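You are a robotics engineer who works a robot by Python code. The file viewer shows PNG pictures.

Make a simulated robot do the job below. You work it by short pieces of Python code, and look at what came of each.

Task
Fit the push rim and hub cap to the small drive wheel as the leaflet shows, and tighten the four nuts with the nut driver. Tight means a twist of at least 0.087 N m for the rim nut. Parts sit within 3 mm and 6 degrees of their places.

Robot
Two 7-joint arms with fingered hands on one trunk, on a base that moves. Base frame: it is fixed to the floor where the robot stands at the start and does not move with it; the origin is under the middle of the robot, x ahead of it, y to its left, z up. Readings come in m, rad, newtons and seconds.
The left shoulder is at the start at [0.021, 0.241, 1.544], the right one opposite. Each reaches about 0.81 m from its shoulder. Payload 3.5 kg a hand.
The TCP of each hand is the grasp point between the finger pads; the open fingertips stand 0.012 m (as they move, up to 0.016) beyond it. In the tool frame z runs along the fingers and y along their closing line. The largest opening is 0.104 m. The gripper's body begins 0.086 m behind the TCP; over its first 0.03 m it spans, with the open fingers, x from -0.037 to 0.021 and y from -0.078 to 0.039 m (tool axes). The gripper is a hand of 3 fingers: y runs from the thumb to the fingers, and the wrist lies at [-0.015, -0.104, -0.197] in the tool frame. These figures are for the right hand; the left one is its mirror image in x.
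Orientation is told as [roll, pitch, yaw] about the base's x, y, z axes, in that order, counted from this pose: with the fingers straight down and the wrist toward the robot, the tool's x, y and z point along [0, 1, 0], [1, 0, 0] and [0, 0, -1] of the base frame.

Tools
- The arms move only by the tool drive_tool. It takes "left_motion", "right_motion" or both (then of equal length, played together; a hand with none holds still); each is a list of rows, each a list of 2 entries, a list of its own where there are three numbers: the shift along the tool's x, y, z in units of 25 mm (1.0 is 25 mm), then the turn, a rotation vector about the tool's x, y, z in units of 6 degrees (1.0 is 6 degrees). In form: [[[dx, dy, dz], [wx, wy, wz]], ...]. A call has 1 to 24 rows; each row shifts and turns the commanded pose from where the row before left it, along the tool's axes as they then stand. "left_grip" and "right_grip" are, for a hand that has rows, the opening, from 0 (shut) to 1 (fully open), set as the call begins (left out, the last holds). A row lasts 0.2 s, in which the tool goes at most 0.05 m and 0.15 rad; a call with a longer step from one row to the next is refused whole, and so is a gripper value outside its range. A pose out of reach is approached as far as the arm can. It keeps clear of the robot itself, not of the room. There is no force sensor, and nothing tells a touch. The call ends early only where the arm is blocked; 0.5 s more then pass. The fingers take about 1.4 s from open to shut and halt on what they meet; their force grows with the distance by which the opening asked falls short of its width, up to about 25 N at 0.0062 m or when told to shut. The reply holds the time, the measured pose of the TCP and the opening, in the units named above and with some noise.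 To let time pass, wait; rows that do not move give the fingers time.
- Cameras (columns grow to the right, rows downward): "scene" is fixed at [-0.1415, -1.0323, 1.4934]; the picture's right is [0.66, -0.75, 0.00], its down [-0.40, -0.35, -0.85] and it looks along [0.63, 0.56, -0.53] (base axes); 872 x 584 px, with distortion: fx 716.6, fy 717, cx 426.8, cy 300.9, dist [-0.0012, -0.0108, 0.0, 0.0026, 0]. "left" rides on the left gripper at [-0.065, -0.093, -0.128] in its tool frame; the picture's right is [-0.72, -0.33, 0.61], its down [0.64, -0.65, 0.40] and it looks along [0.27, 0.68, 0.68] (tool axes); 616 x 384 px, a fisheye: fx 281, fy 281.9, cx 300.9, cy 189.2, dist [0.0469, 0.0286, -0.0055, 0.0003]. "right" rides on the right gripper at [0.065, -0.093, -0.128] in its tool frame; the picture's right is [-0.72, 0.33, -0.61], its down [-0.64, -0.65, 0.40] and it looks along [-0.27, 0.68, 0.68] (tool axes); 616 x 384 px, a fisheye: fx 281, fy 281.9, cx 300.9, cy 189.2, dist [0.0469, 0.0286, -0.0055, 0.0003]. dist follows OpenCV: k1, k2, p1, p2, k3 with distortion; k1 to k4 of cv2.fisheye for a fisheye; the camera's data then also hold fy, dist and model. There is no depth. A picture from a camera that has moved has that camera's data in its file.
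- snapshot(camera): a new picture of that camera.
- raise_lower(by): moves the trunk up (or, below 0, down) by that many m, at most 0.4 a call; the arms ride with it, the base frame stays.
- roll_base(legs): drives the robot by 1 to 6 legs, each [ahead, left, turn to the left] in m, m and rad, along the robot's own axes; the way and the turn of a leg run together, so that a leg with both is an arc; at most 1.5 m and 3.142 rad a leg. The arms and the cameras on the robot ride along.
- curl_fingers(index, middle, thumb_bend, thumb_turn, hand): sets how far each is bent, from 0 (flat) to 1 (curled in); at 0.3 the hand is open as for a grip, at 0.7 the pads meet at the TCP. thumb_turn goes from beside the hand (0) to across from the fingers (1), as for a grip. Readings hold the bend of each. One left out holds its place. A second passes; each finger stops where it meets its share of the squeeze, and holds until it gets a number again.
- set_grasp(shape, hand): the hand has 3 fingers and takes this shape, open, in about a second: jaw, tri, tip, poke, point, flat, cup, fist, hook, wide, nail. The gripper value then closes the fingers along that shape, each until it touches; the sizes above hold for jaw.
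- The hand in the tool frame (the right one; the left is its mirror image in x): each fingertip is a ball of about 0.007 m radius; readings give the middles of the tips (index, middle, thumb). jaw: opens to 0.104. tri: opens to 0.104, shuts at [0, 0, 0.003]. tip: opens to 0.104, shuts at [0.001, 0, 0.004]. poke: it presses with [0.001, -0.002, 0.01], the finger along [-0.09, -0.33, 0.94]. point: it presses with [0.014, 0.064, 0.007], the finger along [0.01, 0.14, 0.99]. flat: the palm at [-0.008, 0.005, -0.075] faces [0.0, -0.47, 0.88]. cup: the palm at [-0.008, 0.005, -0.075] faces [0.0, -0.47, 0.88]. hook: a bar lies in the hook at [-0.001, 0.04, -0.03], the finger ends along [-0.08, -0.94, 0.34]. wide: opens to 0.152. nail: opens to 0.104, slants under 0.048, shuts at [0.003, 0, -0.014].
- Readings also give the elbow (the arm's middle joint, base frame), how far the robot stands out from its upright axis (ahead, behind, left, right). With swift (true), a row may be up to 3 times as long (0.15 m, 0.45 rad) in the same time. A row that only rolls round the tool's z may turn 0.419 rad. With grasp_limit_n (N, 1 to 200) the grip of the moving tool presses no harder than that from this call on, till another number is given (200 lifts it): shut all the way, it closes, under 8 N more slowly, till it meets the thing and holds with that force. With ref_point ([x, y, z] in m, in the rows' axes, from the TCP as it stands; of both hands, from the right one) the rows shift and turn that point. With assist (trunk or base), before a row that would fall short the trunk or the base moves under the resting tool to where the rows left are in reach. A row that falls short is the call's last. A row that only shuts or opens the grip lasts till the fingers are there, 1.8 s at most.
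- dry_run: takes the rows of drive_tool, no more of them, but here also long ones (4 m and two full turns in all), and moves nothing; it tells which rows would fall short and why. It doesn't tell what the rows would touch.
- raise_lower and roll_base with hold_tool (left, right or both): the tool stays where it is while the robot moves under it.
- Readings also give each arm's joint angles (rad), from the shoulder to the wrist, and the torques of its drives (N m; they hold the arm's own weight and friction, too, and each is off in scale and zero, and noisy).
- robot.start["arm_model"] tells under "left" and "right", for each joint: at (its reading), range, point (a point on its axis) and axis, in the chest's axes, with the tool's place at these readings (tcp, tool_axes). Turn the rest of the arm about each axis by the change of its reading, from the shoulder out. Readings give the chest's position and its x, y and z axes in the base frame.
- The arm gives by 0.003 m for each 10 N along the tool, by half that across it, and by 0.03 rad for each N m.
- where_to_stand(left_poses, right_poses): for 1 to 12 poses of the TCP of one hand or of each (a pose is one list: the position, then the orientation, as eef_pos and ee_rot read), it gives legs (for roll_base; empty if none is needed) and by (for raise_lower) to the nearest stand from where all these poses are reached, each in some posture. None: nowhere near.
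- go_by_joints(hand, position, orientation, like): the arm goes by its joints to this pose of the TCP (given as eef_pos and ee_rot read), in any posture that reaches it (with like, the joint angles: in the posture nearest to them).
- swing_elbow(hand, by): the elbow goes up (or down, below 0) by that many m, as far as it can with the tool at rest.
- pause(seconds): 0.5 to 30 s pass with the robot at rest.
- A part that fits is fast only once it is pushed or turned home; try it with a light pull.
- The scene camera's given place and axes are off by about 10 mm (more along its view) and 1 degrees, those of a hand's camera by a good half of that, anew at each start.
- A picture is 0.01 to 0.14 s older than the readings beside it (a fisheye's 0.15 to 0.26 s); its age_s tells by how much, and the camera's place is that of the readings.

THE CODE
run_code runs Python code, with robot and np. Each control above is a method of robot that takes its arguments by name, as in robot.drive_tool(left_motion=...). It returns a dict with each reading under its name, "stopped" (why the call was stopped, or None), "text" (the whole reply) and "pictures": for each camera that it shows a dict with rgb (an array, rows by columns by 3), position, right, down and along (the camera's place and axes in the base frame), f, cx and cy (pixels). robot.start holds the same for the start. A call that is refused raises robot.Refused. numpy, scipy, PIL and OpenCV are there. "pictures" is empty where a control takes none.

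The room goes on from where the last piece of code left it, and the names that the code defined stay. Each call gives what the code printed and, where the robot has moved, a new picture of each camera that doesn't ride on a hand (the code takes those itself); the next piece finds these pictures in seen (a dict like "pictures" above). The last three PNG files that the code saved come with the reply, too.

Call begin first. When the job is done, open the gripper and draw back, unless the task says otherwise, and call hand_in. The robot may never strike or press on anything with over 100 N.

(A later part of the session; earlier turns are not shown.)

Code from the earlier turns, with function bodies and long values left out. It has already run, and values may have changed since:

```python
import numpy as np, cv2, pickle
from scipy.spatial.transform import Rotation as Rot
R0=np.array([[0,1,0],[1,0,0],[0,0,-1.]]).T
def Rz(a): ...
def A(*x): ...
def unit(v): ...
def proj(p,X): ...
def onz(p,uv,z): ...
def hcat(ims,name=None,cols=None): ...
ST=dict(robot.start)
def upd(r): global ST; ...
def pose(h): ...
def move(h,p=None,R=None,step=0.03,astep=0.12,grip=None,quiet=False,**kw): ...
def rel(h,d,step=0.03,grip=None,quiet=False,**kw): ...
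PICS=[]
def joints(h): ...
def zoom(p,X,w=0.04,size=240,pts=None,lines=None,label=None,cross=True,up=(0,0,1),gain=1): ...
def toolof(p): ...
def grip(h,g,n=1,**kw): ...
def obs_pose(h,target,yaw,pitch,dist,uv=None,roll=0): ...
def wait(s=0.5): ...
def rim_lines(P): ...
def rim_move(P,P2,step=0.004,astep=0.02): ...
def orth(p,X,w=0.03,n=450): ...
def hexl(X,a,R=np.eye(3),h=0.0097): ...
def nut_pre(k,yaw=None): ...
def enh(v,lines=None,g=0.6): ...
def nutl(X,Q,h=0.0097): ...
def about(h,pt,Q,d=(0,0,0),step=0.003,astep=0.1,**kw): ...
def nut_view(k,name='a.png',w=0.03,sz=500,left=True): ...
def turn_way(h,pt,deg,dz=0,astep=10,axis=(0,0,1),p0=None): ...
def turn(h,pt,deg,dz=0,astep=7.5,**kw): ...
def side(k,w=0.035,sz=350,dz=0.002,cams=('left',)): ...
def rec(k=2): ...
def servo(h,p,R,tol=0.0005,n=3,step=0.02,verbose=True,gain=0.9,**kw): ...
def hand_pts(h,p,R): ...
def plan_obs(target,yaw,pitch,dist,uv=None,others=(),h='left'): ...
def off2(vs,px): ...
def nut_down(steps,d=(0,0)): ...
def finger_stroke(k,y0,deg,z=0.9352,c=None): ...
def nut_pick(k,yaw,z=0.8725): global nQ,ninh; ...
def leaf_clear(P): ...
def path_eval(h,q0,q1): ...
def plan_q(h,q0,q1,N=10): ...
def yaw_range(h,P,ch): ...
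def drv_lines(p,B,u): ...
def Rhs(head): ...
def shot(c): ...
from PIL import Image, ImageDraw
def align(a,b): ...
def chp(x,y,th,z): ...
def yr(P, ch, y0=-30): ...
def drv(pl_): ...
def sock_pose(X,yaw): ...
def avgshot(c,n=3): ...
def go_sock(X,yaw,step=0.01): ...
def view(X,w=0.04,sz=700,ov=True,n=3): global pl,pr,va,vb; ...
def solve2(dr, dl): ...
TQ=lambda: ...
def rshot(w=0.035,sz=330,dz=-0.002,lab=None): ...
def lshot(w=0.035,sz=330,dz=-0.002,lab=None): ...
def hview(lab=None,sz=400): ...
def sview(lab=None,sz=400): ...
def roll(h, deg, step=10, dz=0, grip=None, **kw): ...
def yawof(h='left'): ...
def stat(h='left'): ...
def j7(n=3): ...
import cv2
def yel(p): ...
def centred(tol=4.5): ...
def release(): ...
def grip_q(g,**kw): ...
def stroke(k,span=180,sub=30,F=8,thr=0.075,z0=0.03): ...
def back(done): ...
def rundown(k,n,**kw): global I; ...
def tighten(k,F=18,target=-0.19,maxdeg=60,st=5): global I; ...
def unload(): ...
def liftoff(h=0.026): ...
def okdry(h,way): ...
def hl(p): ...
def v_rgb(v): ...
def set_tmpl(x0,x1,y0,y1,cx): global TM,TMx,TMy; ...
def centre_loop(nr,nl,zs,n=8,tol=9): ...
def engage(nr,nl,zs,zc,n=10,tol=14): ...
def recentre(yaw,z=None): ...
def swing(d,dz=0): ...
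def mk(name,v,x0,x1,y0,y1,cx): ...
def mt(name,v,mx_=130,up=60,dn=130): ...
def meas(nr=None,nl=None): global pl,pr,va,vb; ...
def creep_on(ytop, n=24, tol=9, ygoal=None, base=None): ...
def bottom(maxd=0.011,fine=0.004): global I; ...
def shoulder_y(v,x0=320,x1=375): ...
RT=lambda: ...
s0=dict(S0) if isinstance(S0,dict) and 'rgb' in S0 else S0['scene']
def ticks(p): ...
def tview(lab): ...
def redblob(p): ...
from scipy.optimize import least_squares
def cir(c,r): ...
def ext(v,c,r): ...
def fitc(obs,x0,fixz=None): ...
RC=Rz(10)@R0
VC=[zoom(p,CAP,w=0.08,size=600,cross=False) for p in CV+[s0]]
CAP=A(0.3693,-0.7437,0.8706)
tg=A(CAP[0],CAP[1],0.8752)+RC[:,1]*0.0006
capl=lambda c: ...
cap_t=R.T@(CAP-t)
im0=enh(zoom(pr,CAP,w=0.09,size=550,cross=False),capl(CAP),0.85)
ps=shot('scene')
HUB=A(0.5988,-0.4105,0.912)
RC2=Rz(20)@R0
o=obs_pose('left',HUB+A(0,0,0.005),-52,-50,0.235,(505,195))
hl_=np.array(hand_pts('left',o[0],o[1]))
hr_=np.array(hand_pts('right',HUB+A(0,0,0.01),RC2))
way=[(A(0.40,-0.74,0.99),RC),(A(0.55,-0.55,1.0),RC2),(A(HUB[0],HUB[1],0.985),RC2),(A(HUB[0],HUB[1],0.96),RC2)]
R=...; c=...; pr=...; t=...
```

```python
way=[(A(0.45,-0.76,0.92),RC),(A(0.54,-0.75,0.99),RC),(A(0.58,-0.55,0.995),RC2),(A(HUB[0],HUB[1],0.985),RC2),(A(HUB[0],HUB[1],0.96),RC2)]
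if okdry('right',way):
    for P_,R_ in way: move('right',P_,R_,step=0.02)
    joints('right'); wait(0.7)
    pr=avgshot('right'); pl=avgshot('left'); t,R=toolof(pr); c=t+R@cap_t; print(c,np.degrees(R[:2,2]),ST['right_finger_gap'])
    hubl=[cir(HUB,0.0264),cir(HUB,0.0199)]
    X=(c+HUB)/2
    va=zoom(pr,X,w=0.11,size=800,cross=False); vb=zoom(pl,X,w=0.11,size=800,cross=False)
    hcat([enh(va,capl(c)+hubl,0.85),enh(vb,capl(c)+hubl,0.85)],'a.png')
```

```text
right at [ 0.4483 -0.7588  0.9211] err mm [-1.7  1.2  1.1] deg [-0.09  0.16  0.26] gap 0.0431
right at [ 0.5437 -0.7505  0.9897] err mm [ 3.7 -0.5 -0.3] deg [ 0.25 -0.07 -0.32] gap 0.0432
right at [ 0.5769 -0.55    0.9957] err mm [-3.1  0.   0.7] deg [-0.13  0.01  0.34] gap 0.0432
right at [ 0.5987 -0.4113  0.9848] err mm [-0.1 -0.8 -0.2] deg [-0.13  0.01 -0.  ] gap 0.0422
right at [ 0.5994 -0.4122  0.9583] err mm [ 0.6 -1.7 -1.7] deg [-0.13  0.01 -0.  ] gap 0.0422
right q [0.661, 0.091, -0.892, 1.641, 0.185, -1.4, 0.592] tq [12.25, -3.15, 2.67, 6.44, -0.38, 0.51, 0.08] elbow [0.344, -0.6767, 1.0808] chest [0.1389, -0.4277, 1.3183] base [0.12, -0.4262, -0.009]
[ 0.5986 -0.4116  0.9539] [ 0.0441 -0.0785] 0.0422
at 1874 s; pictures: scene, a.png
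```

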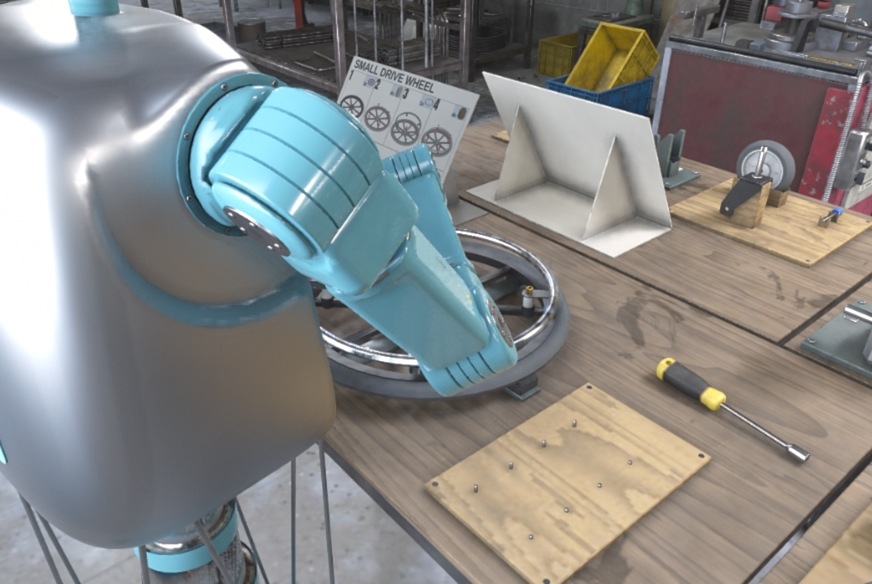

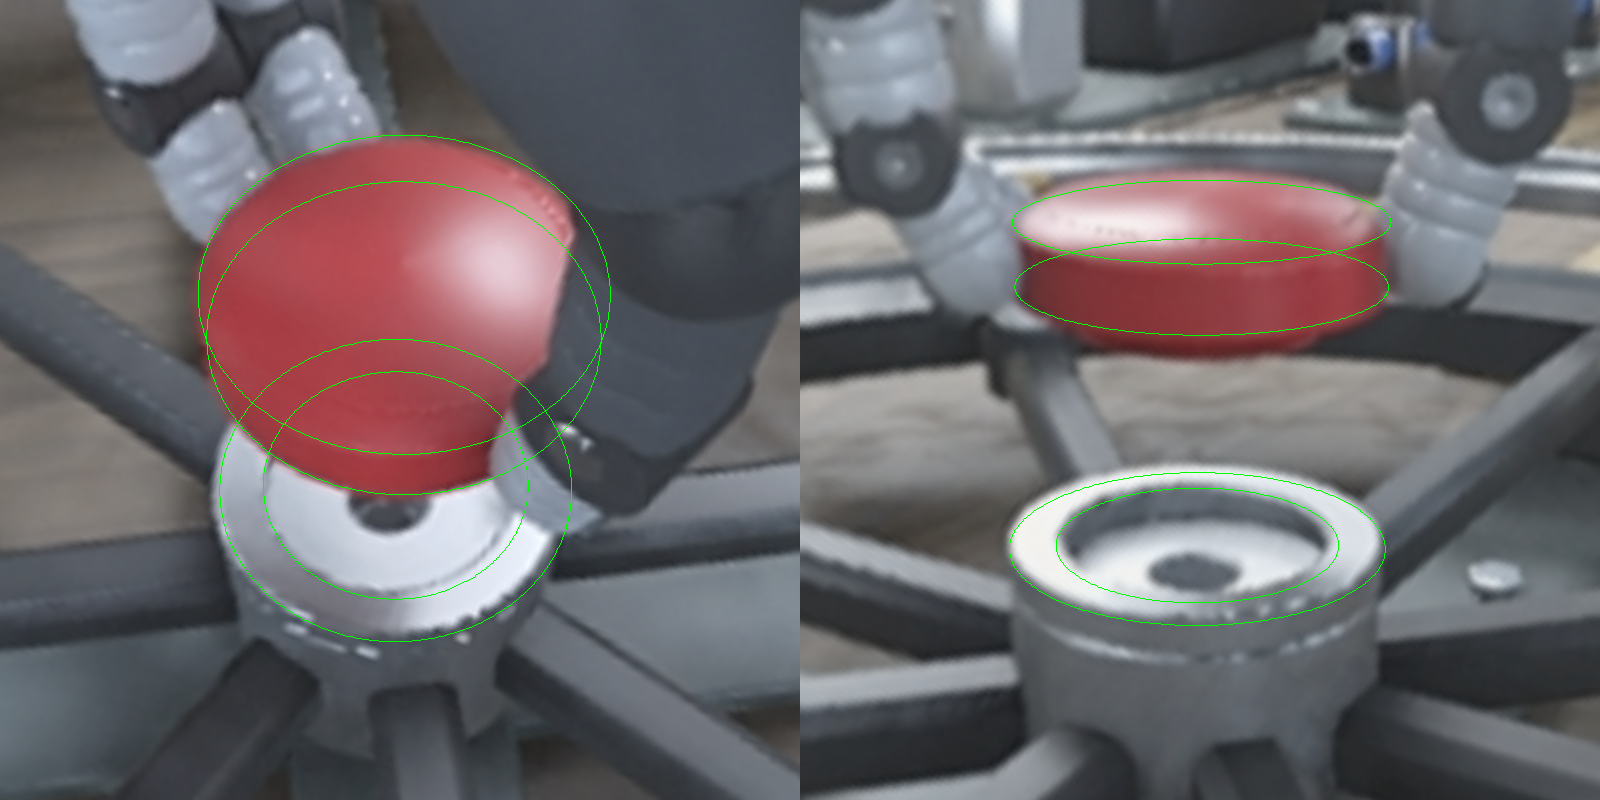

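```python
def capview(w=0.075,sz=800,ov=True):
    global pr,pl,va,vb,c
    pr=avgshot('right'); pl=avgshot('left'); t,R=toolof(pr); c=t+R@cap_t; print('cap',c,np.degrees(R[:2,2]),ST['right_finger_gap'],np.round(RT(),2))
    X=HUB+A(0,0,0.003)
    va=zoom(pr,X,w=w,size=sz,cross=False); vb=zoom(pl,X,w=w,size=sz,cross=False)
    hcat([enh(va,capl(c)+hubl if ov else None,0.85),enh(vb,capl(c)+hubl if ov else None,0.85)],'a.png')
rel('right',A(0.0,0.0021,0.9245-c[2]),step=0.005); wait(0.7)
capview(ov=False)
```

```text
right at [ 0.6004 -0.4086  0.9306] moved mm [  1.2   3.7 -27.9] gap 0.0422
cap [ 0.5998 -0.4082  0.9263] [0.1688 0.1199] 0.0422 [12.9  -4.03  2.77  6.43 -0.33  0.46  0.06]
at 1876 s; pictures: scene, a.png
```

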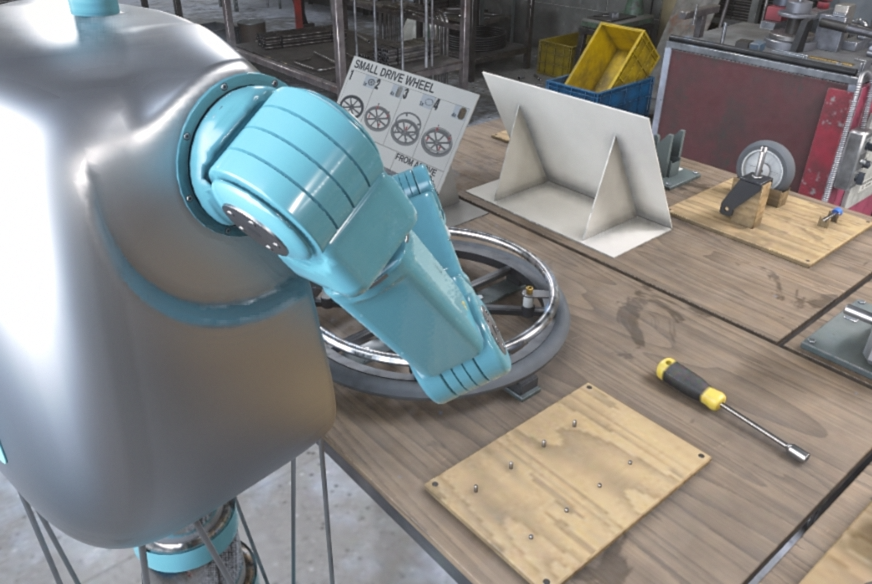

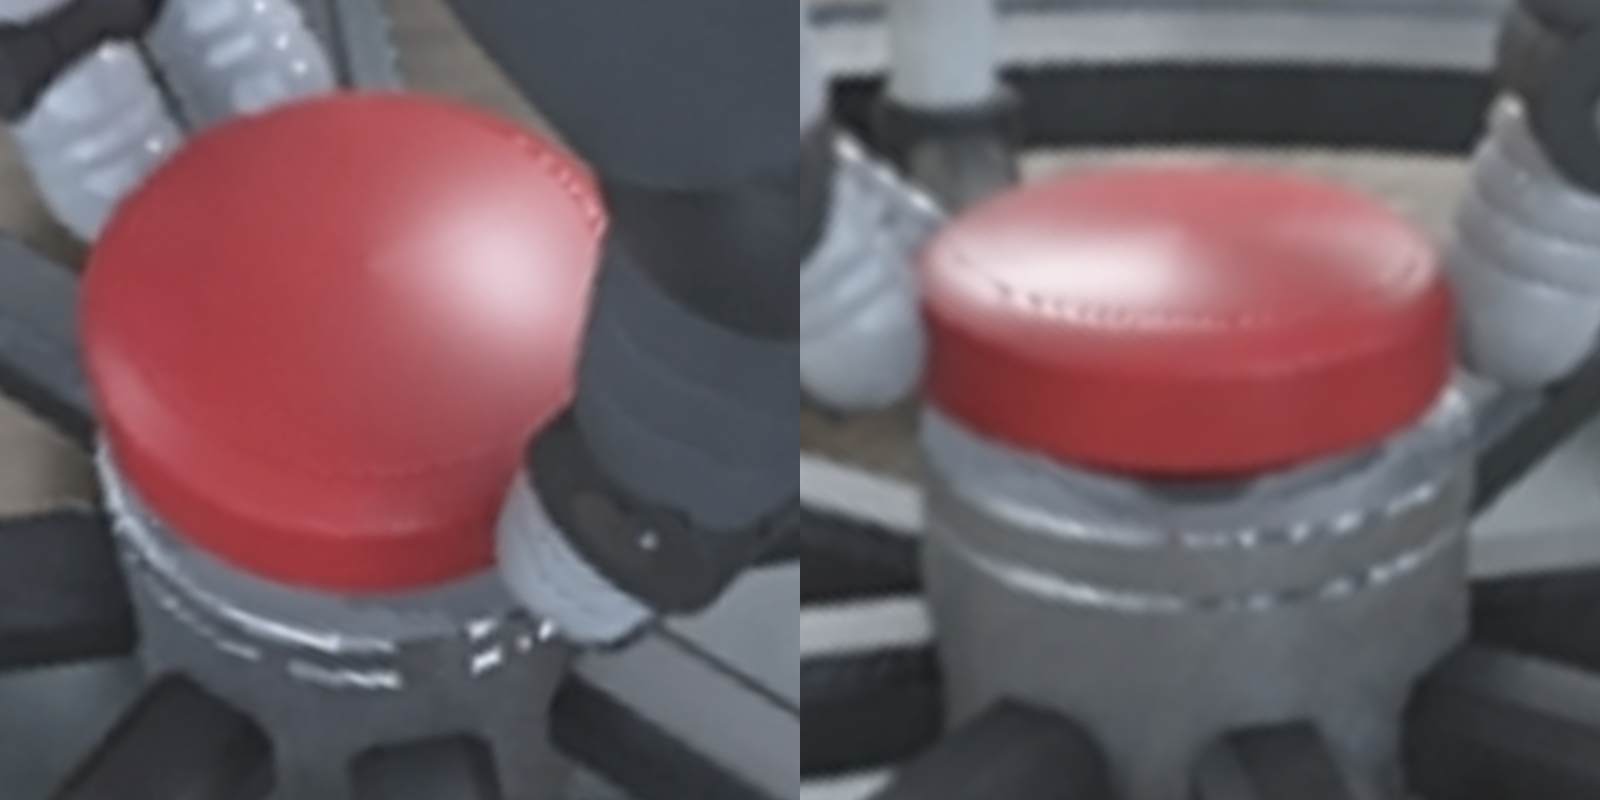

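```python
HUBR=A(0.5991,-0.4093,0.912)
def capnow():
    q=shot('right'); t,R=toolof(q); return t+R@cap_t+A(0.0001,0.0003,0)
rel('right',A(-0.0007,-0.0013,-0.002),step=0.001); wait(0.6); base=RT()
for i in range(12):
    cc=capnow(); e=HUBR-cc; e[2]=0
    mv=e*0.6 if np.linalg.norm(e)>0.0005 and cc[2]>0.9215 else np.zeros(3)
    dz=-0.001 if (np.linalg.norm(e)<0.0009 or cc[2]<0.9215) else 0
    rel('right',mv+A(0,0,dz),step=0.001,quiet=True); wait(0.5); dt=RT()-base
    print(np.round(cc,4),np.round(e*1000,1),np.round(dt,2))
    if dt[0]+dt[3]<-1.8: break
capview(ov=False)
```

```text
right at [ 0.5988 -0.4099  0.9282] moved mm [-1.4 -1.5 -2.5] gap 0.0428
[ 0.5991 -0.4093  0.9241] [ 0. -0.  0.] [-0.25  0.41 -0.01 -0.31 -0.13 -0.05 -0.02]
[ 0.599  -0.4085  0.9227] [ 0.1 -0.8  0. ] [-0.66  2.47  0.18 -1.33 -0.54 -0.27 -0.14]
cap [ 0.5993 -0.409   0.9227] [0.1342 0.0651] 0.0361 [12.31 -1.62  2.96  5.1  -0.87  0.19 -0.09]
at 1880 s; pictures: scene, a.png
```

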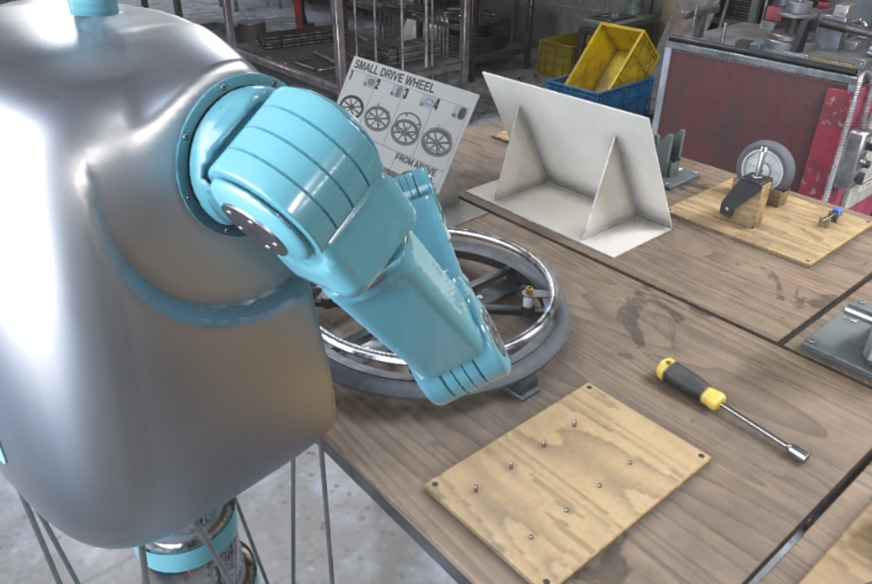

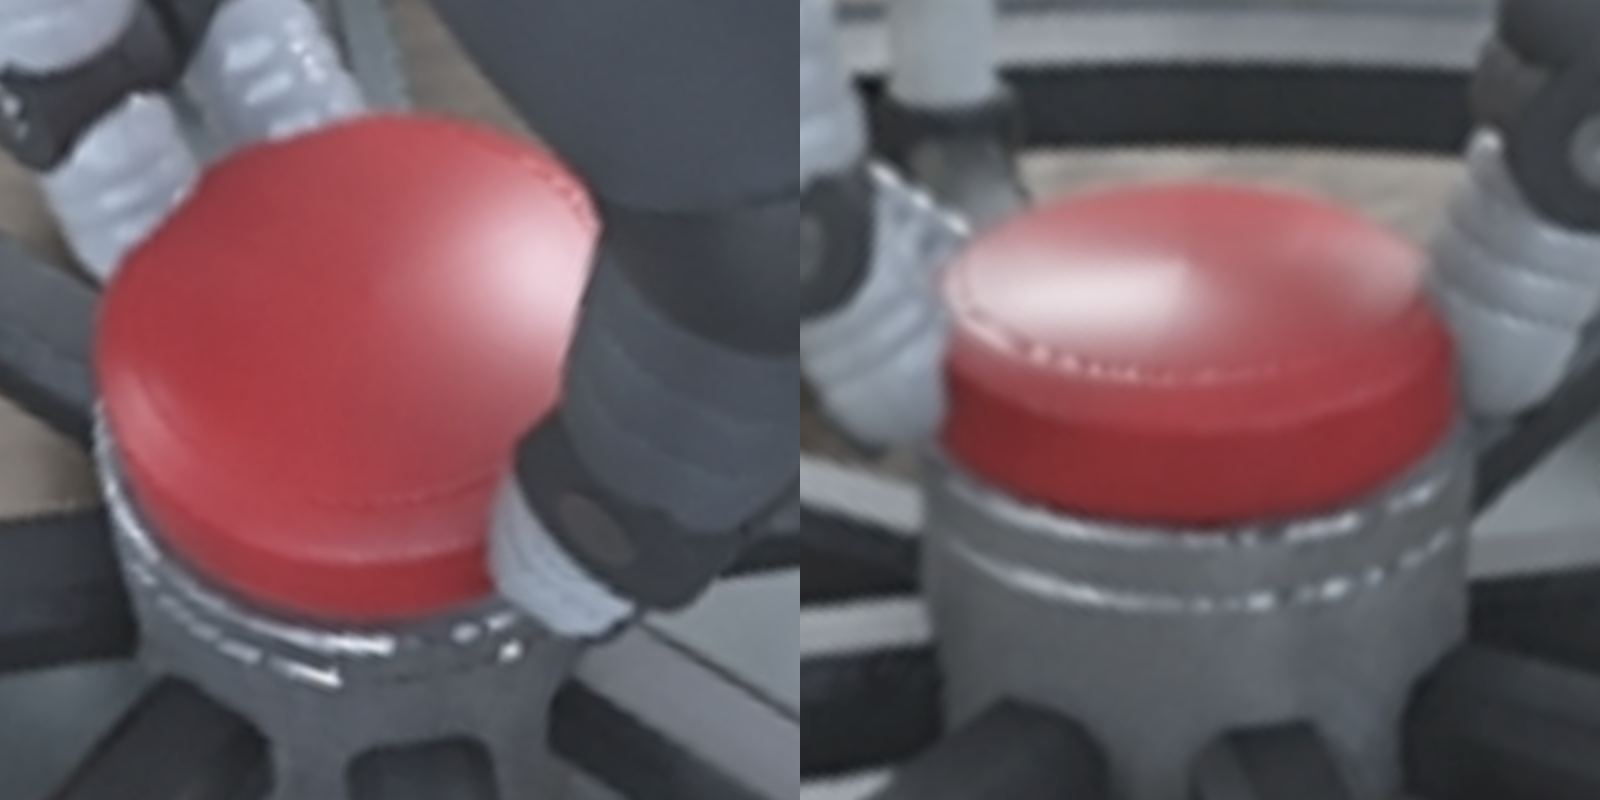

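```python
print(ST['right_fingertips'],ST['right_bend'])
PL=list(PICS if isinstance(PICS,list) else PICS.values())
RR=[q for q in PL if q['cam']=='right'][-5:]
for q in RR: print(q['id'],q['st']['time_s'],q['st']['right_finger_gap'],q['st']['right_fingertips'],q['st']['right_eef_pos'])
hcat([enh(va,capl(c)+hubl,0.85),enh(vb,capl(c)+hubl,0.85)],'a.png')
hcat([enh(zoom(q,HUB+A(0,0,0.003),w=0.085,size=450,cross=False),None,0.85) for q in RR[-4:]],'b.png',4)
```

```text
[[0.0084, 0.0252, 0.0042], [-0.0092, 0.0241, 0.0033], [0.0002, -0.0287, 0.0027]] [0.56, 0.57, 0.55, 1.0]
930 1873.7 0.0422 [[0.0088, 0.0273, 0.0037], [-0.008, 0.0271, 0.0039], [0.0012, -0.0306, 0.0029]] [0.5992, -0.4123, 0.9585]
932 1876.1 0.0422 [[0.0088, 0.0273, 0.0037], [-0.008, 0.0271, 0.0039], [0.0012, -0.0306, 0.0029]] [0.6002, -0.4084, 0.9307]
934 1877.4 0.0429 [[0.0088, 0.0273, 0.0037], [-0.0092, 0.0262, 0.0024], [0.0012, -0.0306, 0.0029]] [0.5989, -0.4099, 0.9283]
935 1878.6 0.0362 [[0.0084, 0.0252, 0.0042], [-0.0088, 0.0252, 0.0025], [-0.0001, -0.0285, 0.0029]] [0.5988, -0.4082, 0.9262]
936 1879.5 0.0361 [[0.0084, 0.0252, 0.0042], [-0.0092, 0.0241, 0.0033], [0.0002, -0.0287, 0.0027]] [0.5991, -0.4084, 0.9259]
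at 1880 s; pictures: a.png, b.png
```

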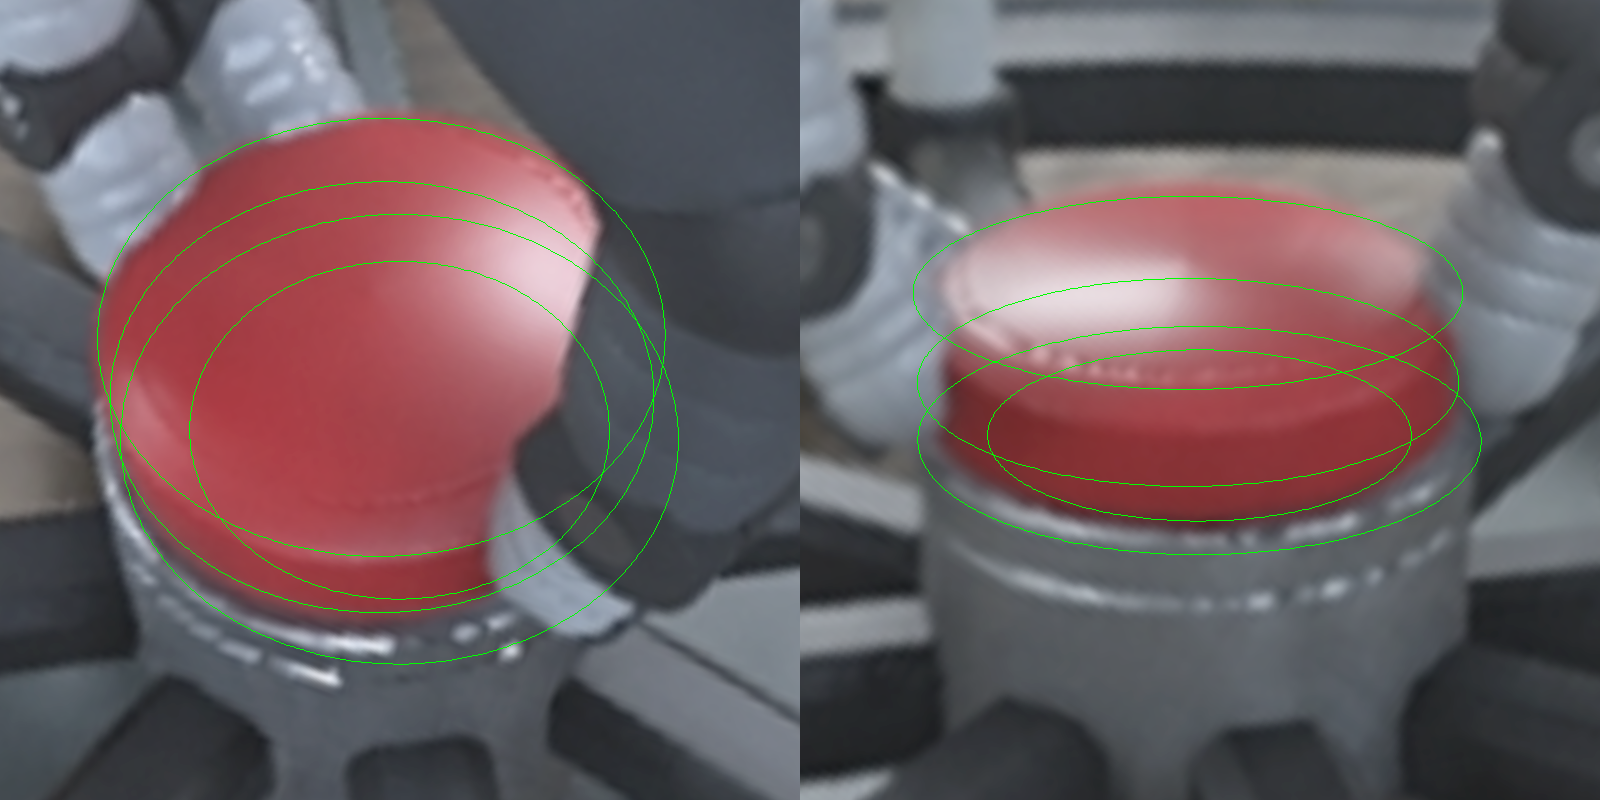

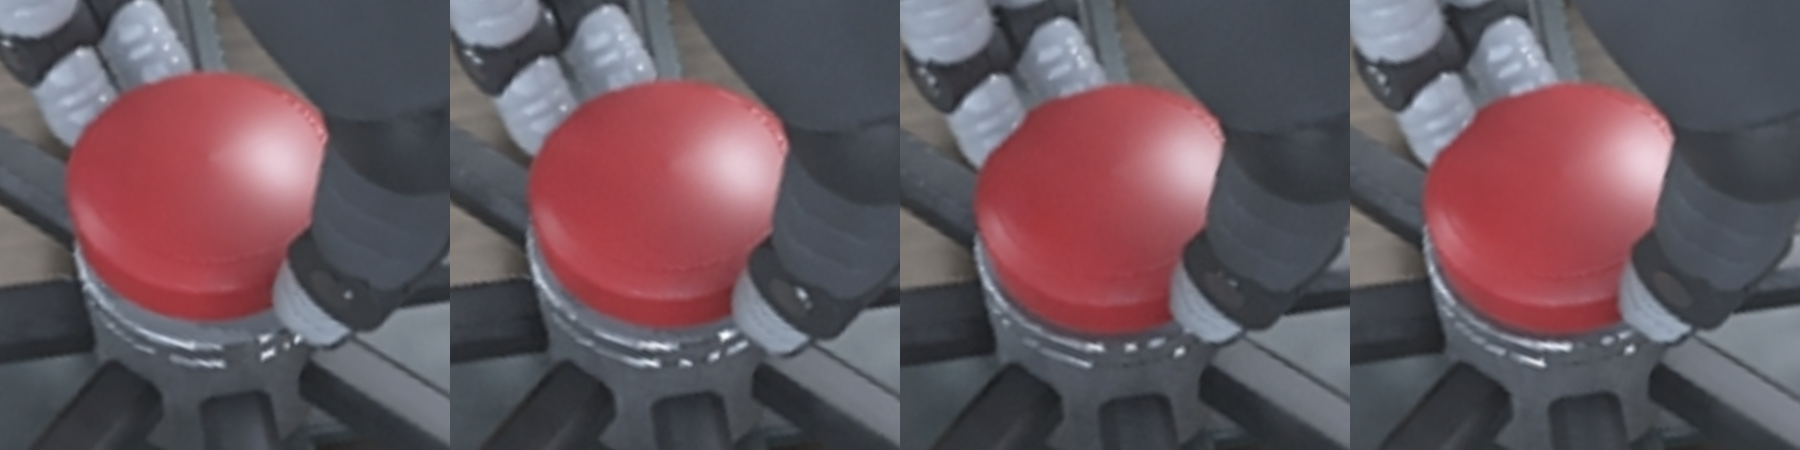

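```python
grip('right',0.47); wait(0.5); grip('right',0.62); wait(0.7)
capview(ov=False)
```

```text
right gap 0.0486 tips [[0.009, 0.0315, 0.0029], [-0.0091, 0.031, 0.0045], [0.0002, -0.033, 0.0023]] bend [0.51, 0.51, 0.52, 1.0]
right gap 0.0654 tips [[0.0088, 0.0392, 0.0034], [-0.008, 0.0388, 0.004], [0.0005, -0.0401, 0.0029]] bend [0.45, 0.45, 0.45, 1.0]
cap [ 0.5993 -0.4106  0.9216] [ 0.1027 -0.0334] 0.0654 [12.43 -3.84  2.62  6.32 -0.28  0.47  0.04]
at 1883 s; pictures: scene, a.png
```

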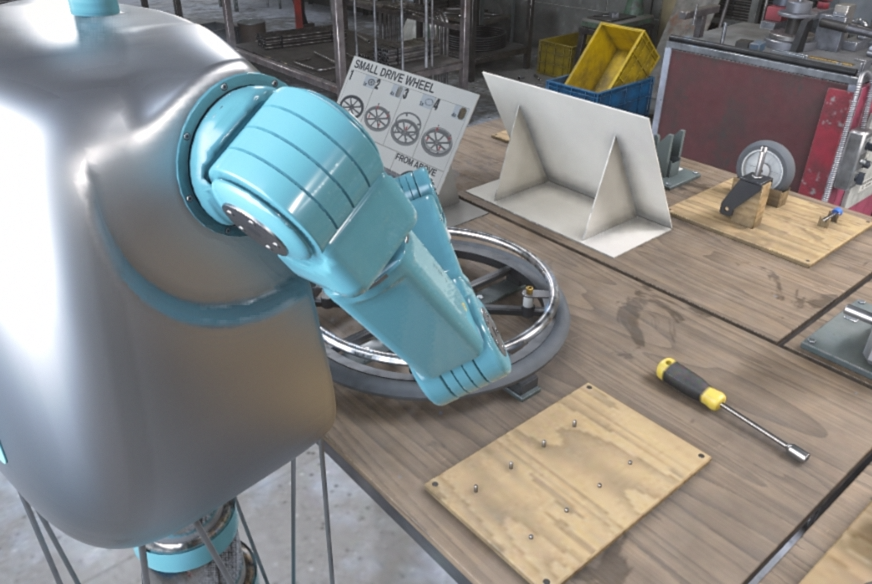

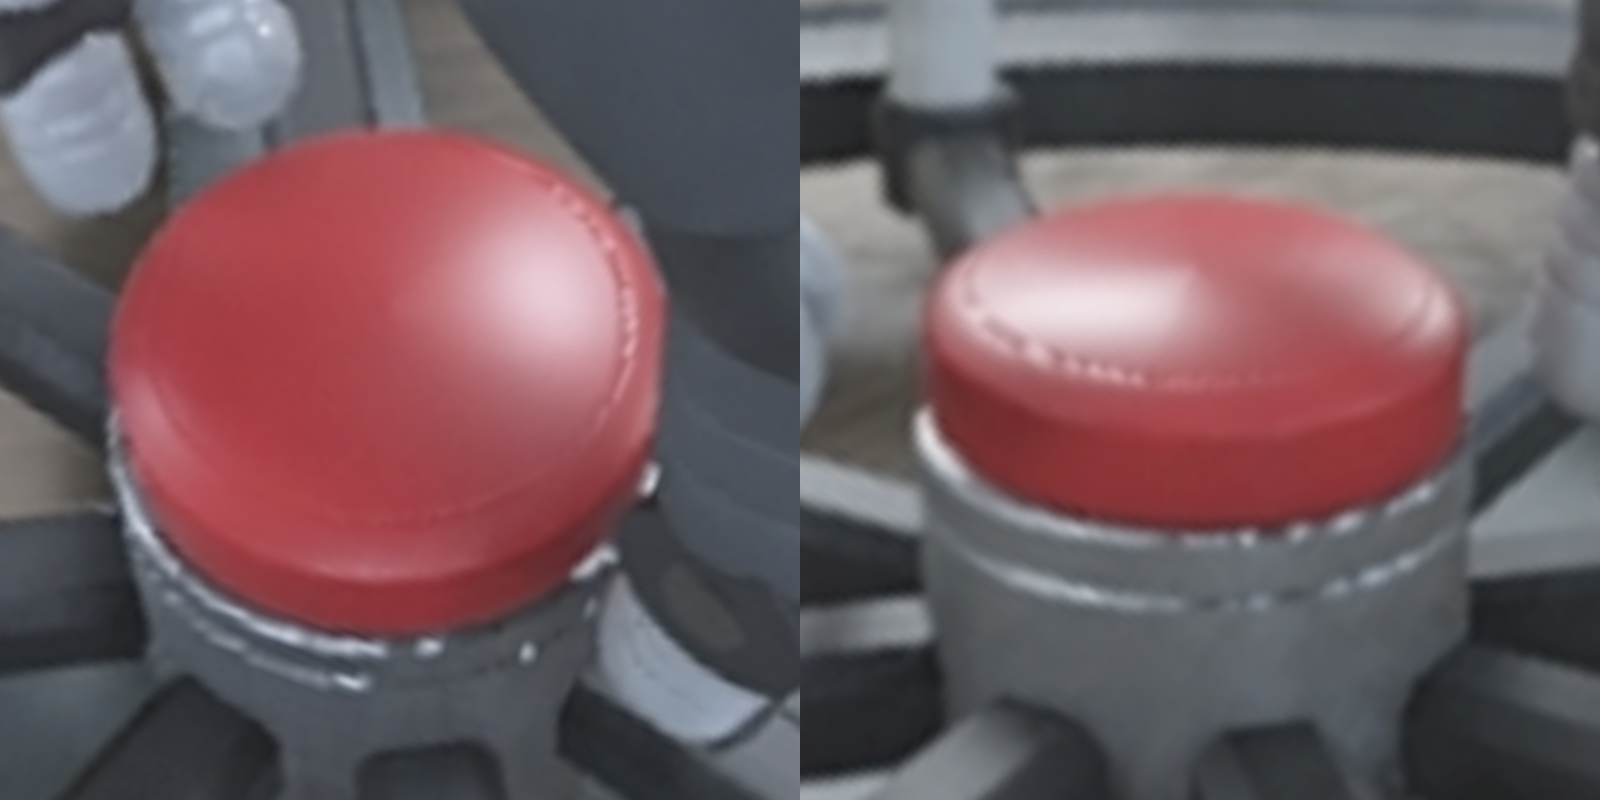

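```python
from scipy.spatial import ConvexHull
def redmask(v):
    im=v_rgb(v); r,g,b=im[...,0],im[...,1],im[...,2]
    m=((r-np.maximum(g,b))>0.5*42).astype(np.uint8)
    m=cv2.morphologyEx(m,cv2.MORPH_CLOSE,np.ones((5,5),np.uint8))
    cs,_=cv2.findContours(m,cv2.RETR_EXTERNAL,cv2.CHAIN_APPROX_NONE); cnt=max(cs,key=cv2.contourArea)
    return cv2.convexHull(cnt)[:,0,:].astype(float)
TH=np.linspace(0,2*np.pi,36,endpoint=False); DIRS=np.c_[np.cos(TH),np.sin(TH)]
a72=np.linspace(0,2*np.pi,120,endpoint=False)
def capmodel(x):
    # x: centre of the underside, tilt about x and y, radius
    r=x[5]; prof=[(r,0.0),(r,0.0088),(r*0.86,0.0108),(r*0.6,0.0126),(r*0.3,0.0135)]
    P=np.vstack([np.c_[a*np.cos(a72),a*np.sin(a72),np.full(120,z)] for a,z in prof])
    return P@Rot.from_rotvec([x[3],x[4],0]).as_matrix().T+x[:3]
def fitcap(vs,x0,masks=None,free=(0,1,2,3,4,5)):
    S_=[(redmask(v)@DIRS.T).max(0) for v in vs]; free=list(free)
    def f(y):
        x=x0.copy(); x[free]=y; P=capmodel(x)
        return np.concatenate([((proj(v,P)@DIRS.T).max(0)-s) for v,s in zip(vs,S_)])
    s=least_squares(f,x0[free],x_scale=np.array([1e-3]*3+[0.02]*2+[1e-3])[free],loss='soft_l1',f_scale=2.0)
    x=x0.copy(); x[free]=s.x
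    print('underside',np.round(x[:3],4),'tilt deg',np.round(np.degrees(x[3:5]),1),'r',round(x[5],4),'rms',round(float(np.sqrt(np.mean(s.fun**2))),1)); return x
x0=np.r_[0.3693,-0.7437,0.8662,0,0,0.025]
print('on the board:'); fitcap(VC[:2],x0)
rel('right',A(0,0,0.035),step=0.008,grip=0.8); wait(0.7)
capview(ov=False,sz=600)
x0=np.r_[HUB,0,0,0.025]
xc=fitcap([va,vb],x0); fitcap([va],xc,free=(0,1,3,4)); fitcap([vb],xc,free=(0,2,3,4))
```

```text
on the board:
underside [ 0.3692 -0.7436  0.8666] tilt deg [ 1.4 -0.8] r 0.0258 rms 2.1
right at [ 0.599  -0.4101  0.9601] moved mm [-0.5  1.7 34.5] gap 0.0854
cap [ 0.5987 -0.4101  0.956 ] [0.1819 0.0364] 0.0854 [12.9  -3.99  2.86  6.06 -0.34  0.46  0.05]
underside [ 0.5986 -0.4091  0.917 ] tilt deg [-4.5 -3.6] r 0.0252 rms 1.8
underside [ 0.5986 -0.4091  0.917 ] tilt deg [-3.7 -3.7] r 0.0252 rms 1.9
underside [ 0.5987 -0.4091  0.917 ] tilt deg [-4.6 -3.6] r 0.0252 rms 1.6
at 1885 s; pictures: scene, a.png
```

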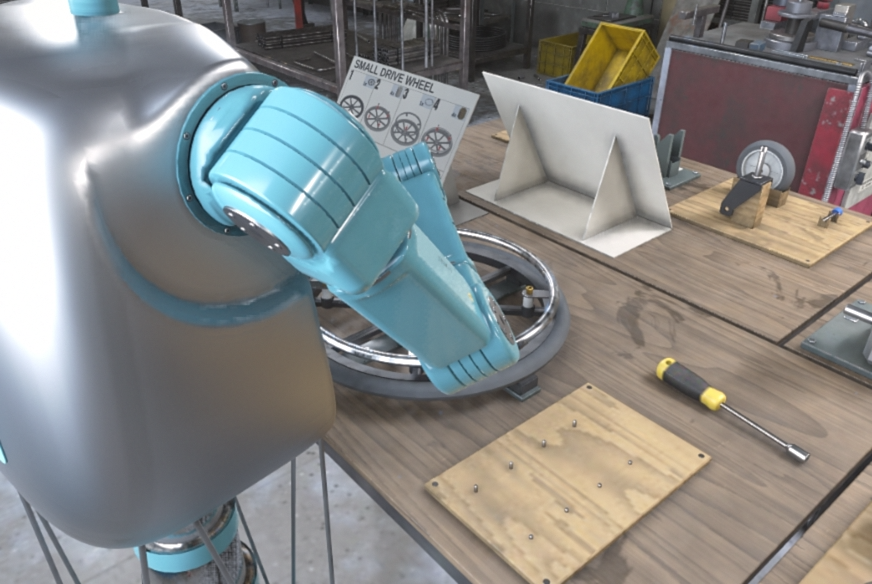

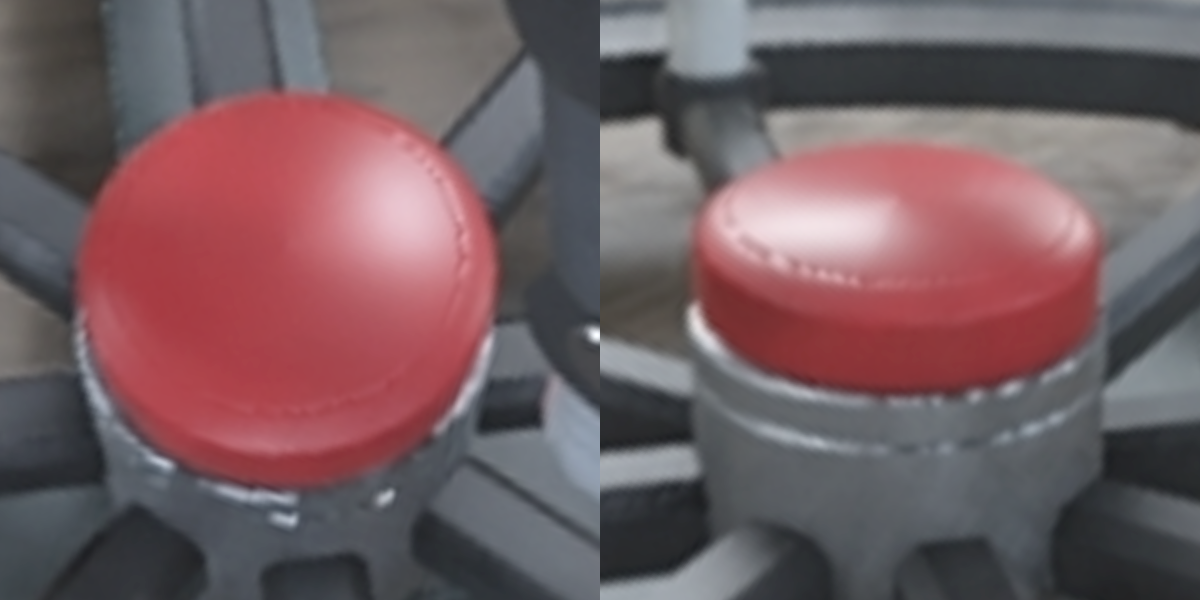

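```python
rel('right',A(0,0,0.03),step=0.015,quiet=True)
r=robot.set_grasp(shape='poke',hand='right'); upd(r); wait(1.0); wait(1.0); print(ST['right_fingertips'])
tipc=A(0.002,-0.0005,0.003)
lo=unit(A(-0.63,0.78,0))
def tipnow():
    q=shot('right'); t,R=toolof(q); return t+R@tipc
def tip_to(X,step=0.01):
    rel('right',X-tipnow(),step=step,quiet=True); wait(0.5)
Xp=A(0.5986,-0.4091,0.9305+0.007)-lo*0.009
tip_to(Xp+A(0,0,0.012)); tip_to(Xp+A(0,0,0.004),0.004); base=RT(); print(tipnow()-Xp)
def lview(lab,sz=450):
    q=shot('left'); v=zoom(q,HUB+A(0,0,0.006),w=0.075,size=sz,cross=False); im=enh(v,None,0.85); ImageDraw.Draw(im).text((4,4),str(lab),fill=(255,255,0)); return im
I=[]
for i in range(9):
    rel('right',A(0,0,-0.001),step=0.001,quiet=True); wait(0.5); dt=RT()-base; print(np.round(tipnow(),4),np.round(dt,2))
    if dt[0]+dt[3]<-1.5: break
I.append(lview('touch'))
for i in range(2):
    rel('right',lo*0.0013,step=0.001,quiet=True); wait(0.5); dt=RT()-base; print('side',np.round(tipnow(),4),np.round(dt,2)); I.append(lview(i))
hcat(I,'a.png',len(I))
```

```text
[[0.0027, 0.0007, 0.0028], [-0.0093, -0.0036, -0.0466], [0.0066, -0.0027, -0.0403]]
[-0.0004 -0.0004  0.0029]
[ 0.604  -0.4161  0.9396] [-0.47  0.61 -0.1  -0.16 -0.01  0.02  0.01]
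[ 0.604  -0.4156  0.9386] [-0.34  0.32  0.01 -0.06 -0.01 -0.01  0.03]
[ 0.6036 -0.416   0.9372] [-0.36  0.36 -0.01 -0.14 -0.01 -0.01  0.01]
[ 0.6036 -0.4161  0.9373] [-0.35  0.37  0.   -0.16 -0.02 -0.02  0.  ]
[ 0.6044 -0.4164  0.9355] [-1.29  1.21 -0.18 -0.59  0.02 -0.04 -0.02]
side [ 0.6038 -0.4165  0.9361] [-1.25  0.25 -0.31 -0.84  0.11  0.    0.03]
side [ 0.6014 -0.4149  0.9362] [-1.02  0.02 -0.27 -0.44  0.15  0.    0.02]
at 1900 s; pictures: scene, a.png
```

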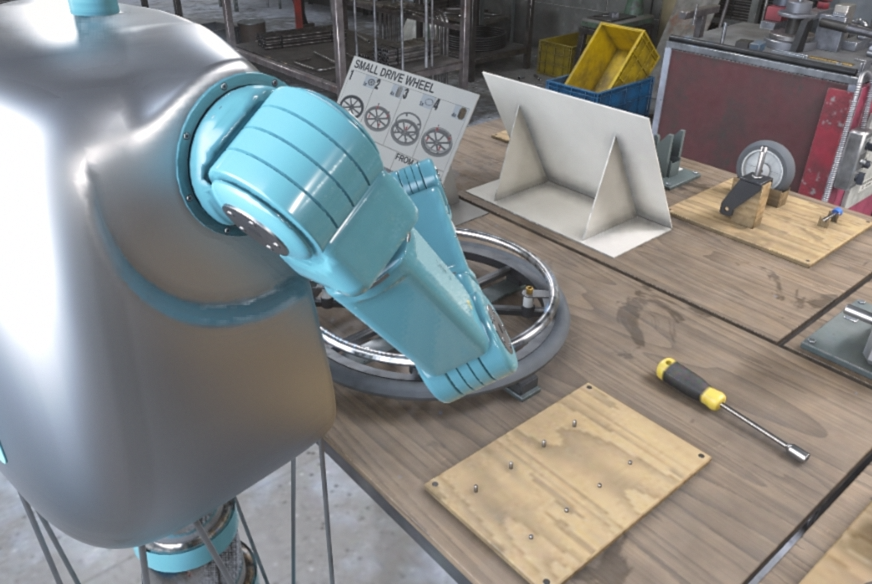

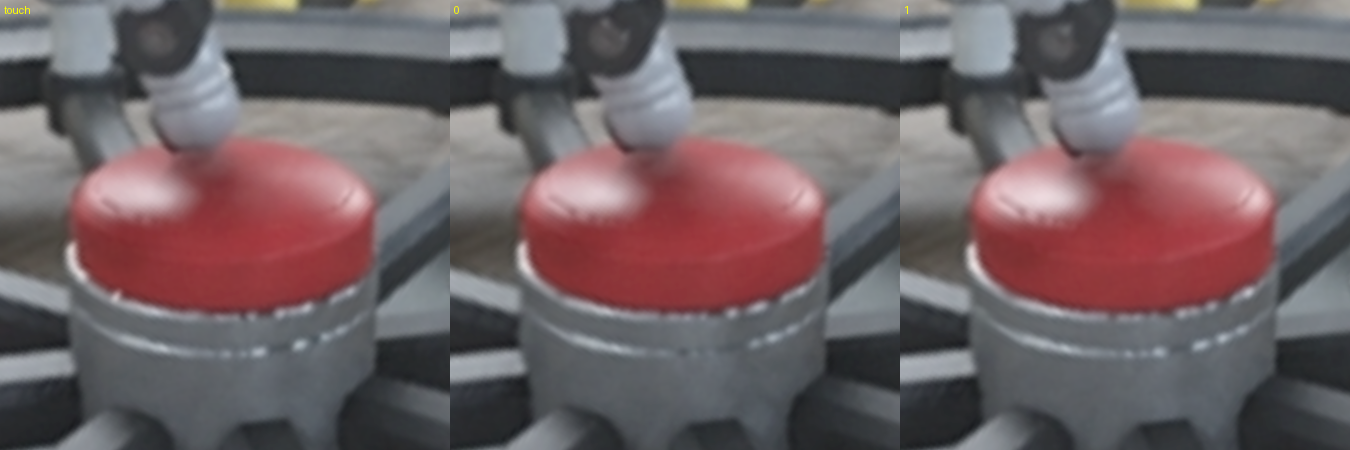

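```python
import inspect
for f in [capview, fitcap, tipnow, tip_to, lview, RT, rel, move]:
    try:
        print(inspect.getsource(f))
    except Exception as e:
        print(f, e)
print(pose('right'))
print(tipnow())
print(RT(), base)
```

```text
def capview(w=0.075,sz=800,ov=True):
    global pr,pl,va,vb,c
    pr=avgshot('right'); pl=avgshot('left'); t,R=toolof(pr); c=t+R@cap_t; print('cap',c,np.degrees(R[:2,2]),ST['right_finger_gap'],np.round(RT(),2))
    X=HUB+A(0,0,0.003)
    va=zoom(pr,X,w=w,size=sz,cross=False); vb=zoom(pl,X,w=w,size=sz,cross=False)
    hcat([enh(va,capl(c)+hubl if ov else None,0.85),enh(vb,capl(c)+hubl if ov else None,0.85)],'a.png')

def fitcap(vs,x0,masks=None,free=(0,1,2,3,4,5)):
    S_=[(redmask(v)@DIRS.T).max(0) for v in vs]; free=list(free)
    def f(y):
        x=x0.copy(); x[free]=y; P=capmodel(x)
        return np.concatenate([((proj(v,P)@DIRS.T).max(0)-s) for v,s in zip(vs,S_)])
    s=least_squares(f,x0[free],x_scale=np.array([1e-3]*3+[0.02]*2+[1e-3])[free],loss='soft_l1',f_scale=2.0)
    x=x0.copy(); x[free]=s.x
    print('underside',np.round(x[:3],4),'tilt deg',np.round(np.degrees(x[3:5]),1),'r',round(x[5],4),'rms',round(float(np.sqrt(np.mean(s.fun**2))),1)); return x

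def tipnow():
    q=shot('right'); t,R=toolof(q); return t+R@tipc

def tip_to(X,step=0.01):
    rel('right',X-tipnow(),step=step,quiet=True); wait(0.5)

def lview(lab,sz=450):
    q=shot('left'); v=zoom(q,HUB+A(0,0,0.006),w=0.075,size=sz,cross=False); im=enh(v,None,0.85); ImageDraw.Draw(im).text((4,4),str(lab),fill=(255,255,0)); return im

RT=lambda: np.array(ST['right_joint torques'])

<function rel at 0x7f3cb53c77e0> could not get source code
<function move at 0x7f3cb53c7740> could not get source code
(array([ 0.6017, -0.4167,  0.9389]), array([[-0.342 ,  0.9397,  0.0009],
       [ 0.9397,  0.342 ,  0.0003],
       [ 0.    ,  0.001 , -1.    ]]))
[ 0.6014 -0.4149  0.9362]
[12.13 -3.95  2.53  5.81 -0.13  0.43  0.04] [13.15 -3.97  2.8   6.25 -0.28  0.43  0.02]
at 1900 s; pictures: none, as the robot has not moved
```

```python
pr=avgshot('right'); pl=avgshot('left')
X=HUB+A(0,0,0.006)
va=zoom(pr,X,w=0.085,size=800,cross=False); vb=zoom(pl,X,w=0.085,size=800,cross=False)
hcat([enh(va,None,0.85),enh(vb,None,0.85)],'a.png')
print(np.round(RT()-base,2))
```

```text
[-1.02  0.02 -0.27 -0.44  0.15  0.    0.02]
at 1900 s; pictures: a.png
```

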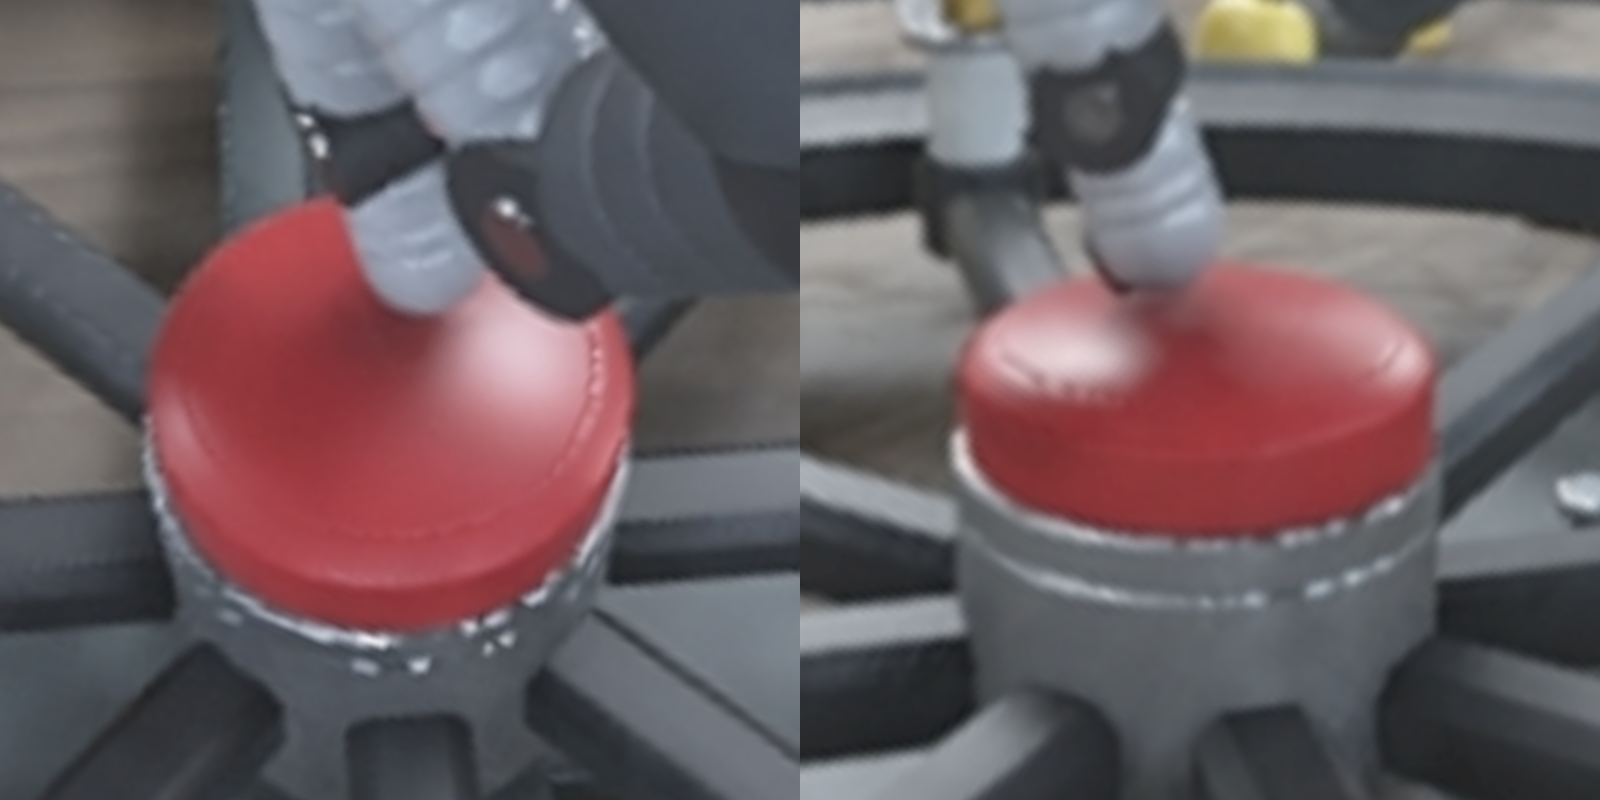

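```python
ims=[]
for i in range(4):
    rel('right',A(0,0,-0.001),step=0.002,quiet=True); wait(0.5)
    d=RT()-base
    print(i,np.round(pose('right')[0],4),np.round(tipnow(),4),np.round(d,2),'F~',round(-(d[0]+d[3])/0.9,1))
    ims.append(lview(i))
hcat(ims,'a.png',4)
```

```text
0 [ 0.6034 -0.4166  0.9392] [ 0.6028 -0.4142  0.9362] [-2.51  0.7  -0.87 -1.2   0.51 -0.37 -0.03] F~ 4.1
1 [ 0.6035 -0.4164  0.9394] [ 0.6028 -0.4142  0.9361] [-3.62  1.62 -1.06 -2.51  0.35 -0.55 -0.07] F~ 6.8
2 [ 0.6042 -0.4172  0.9389] [ 0.6034 -0.4143  0.9362] [-4.58  1.26 -1.76 -2.12  0.96 -0.57 -0.01] F~ 7.4
3 [ 0.604  -0.415   0.9371] [ 0.6031 -0.4131  0.9341] [-5.59  1.07 -2.02 -2.79  1.01 -0.75 -0.07] F~ 9.3
at 1904 s; pictures: scene, a.png
```

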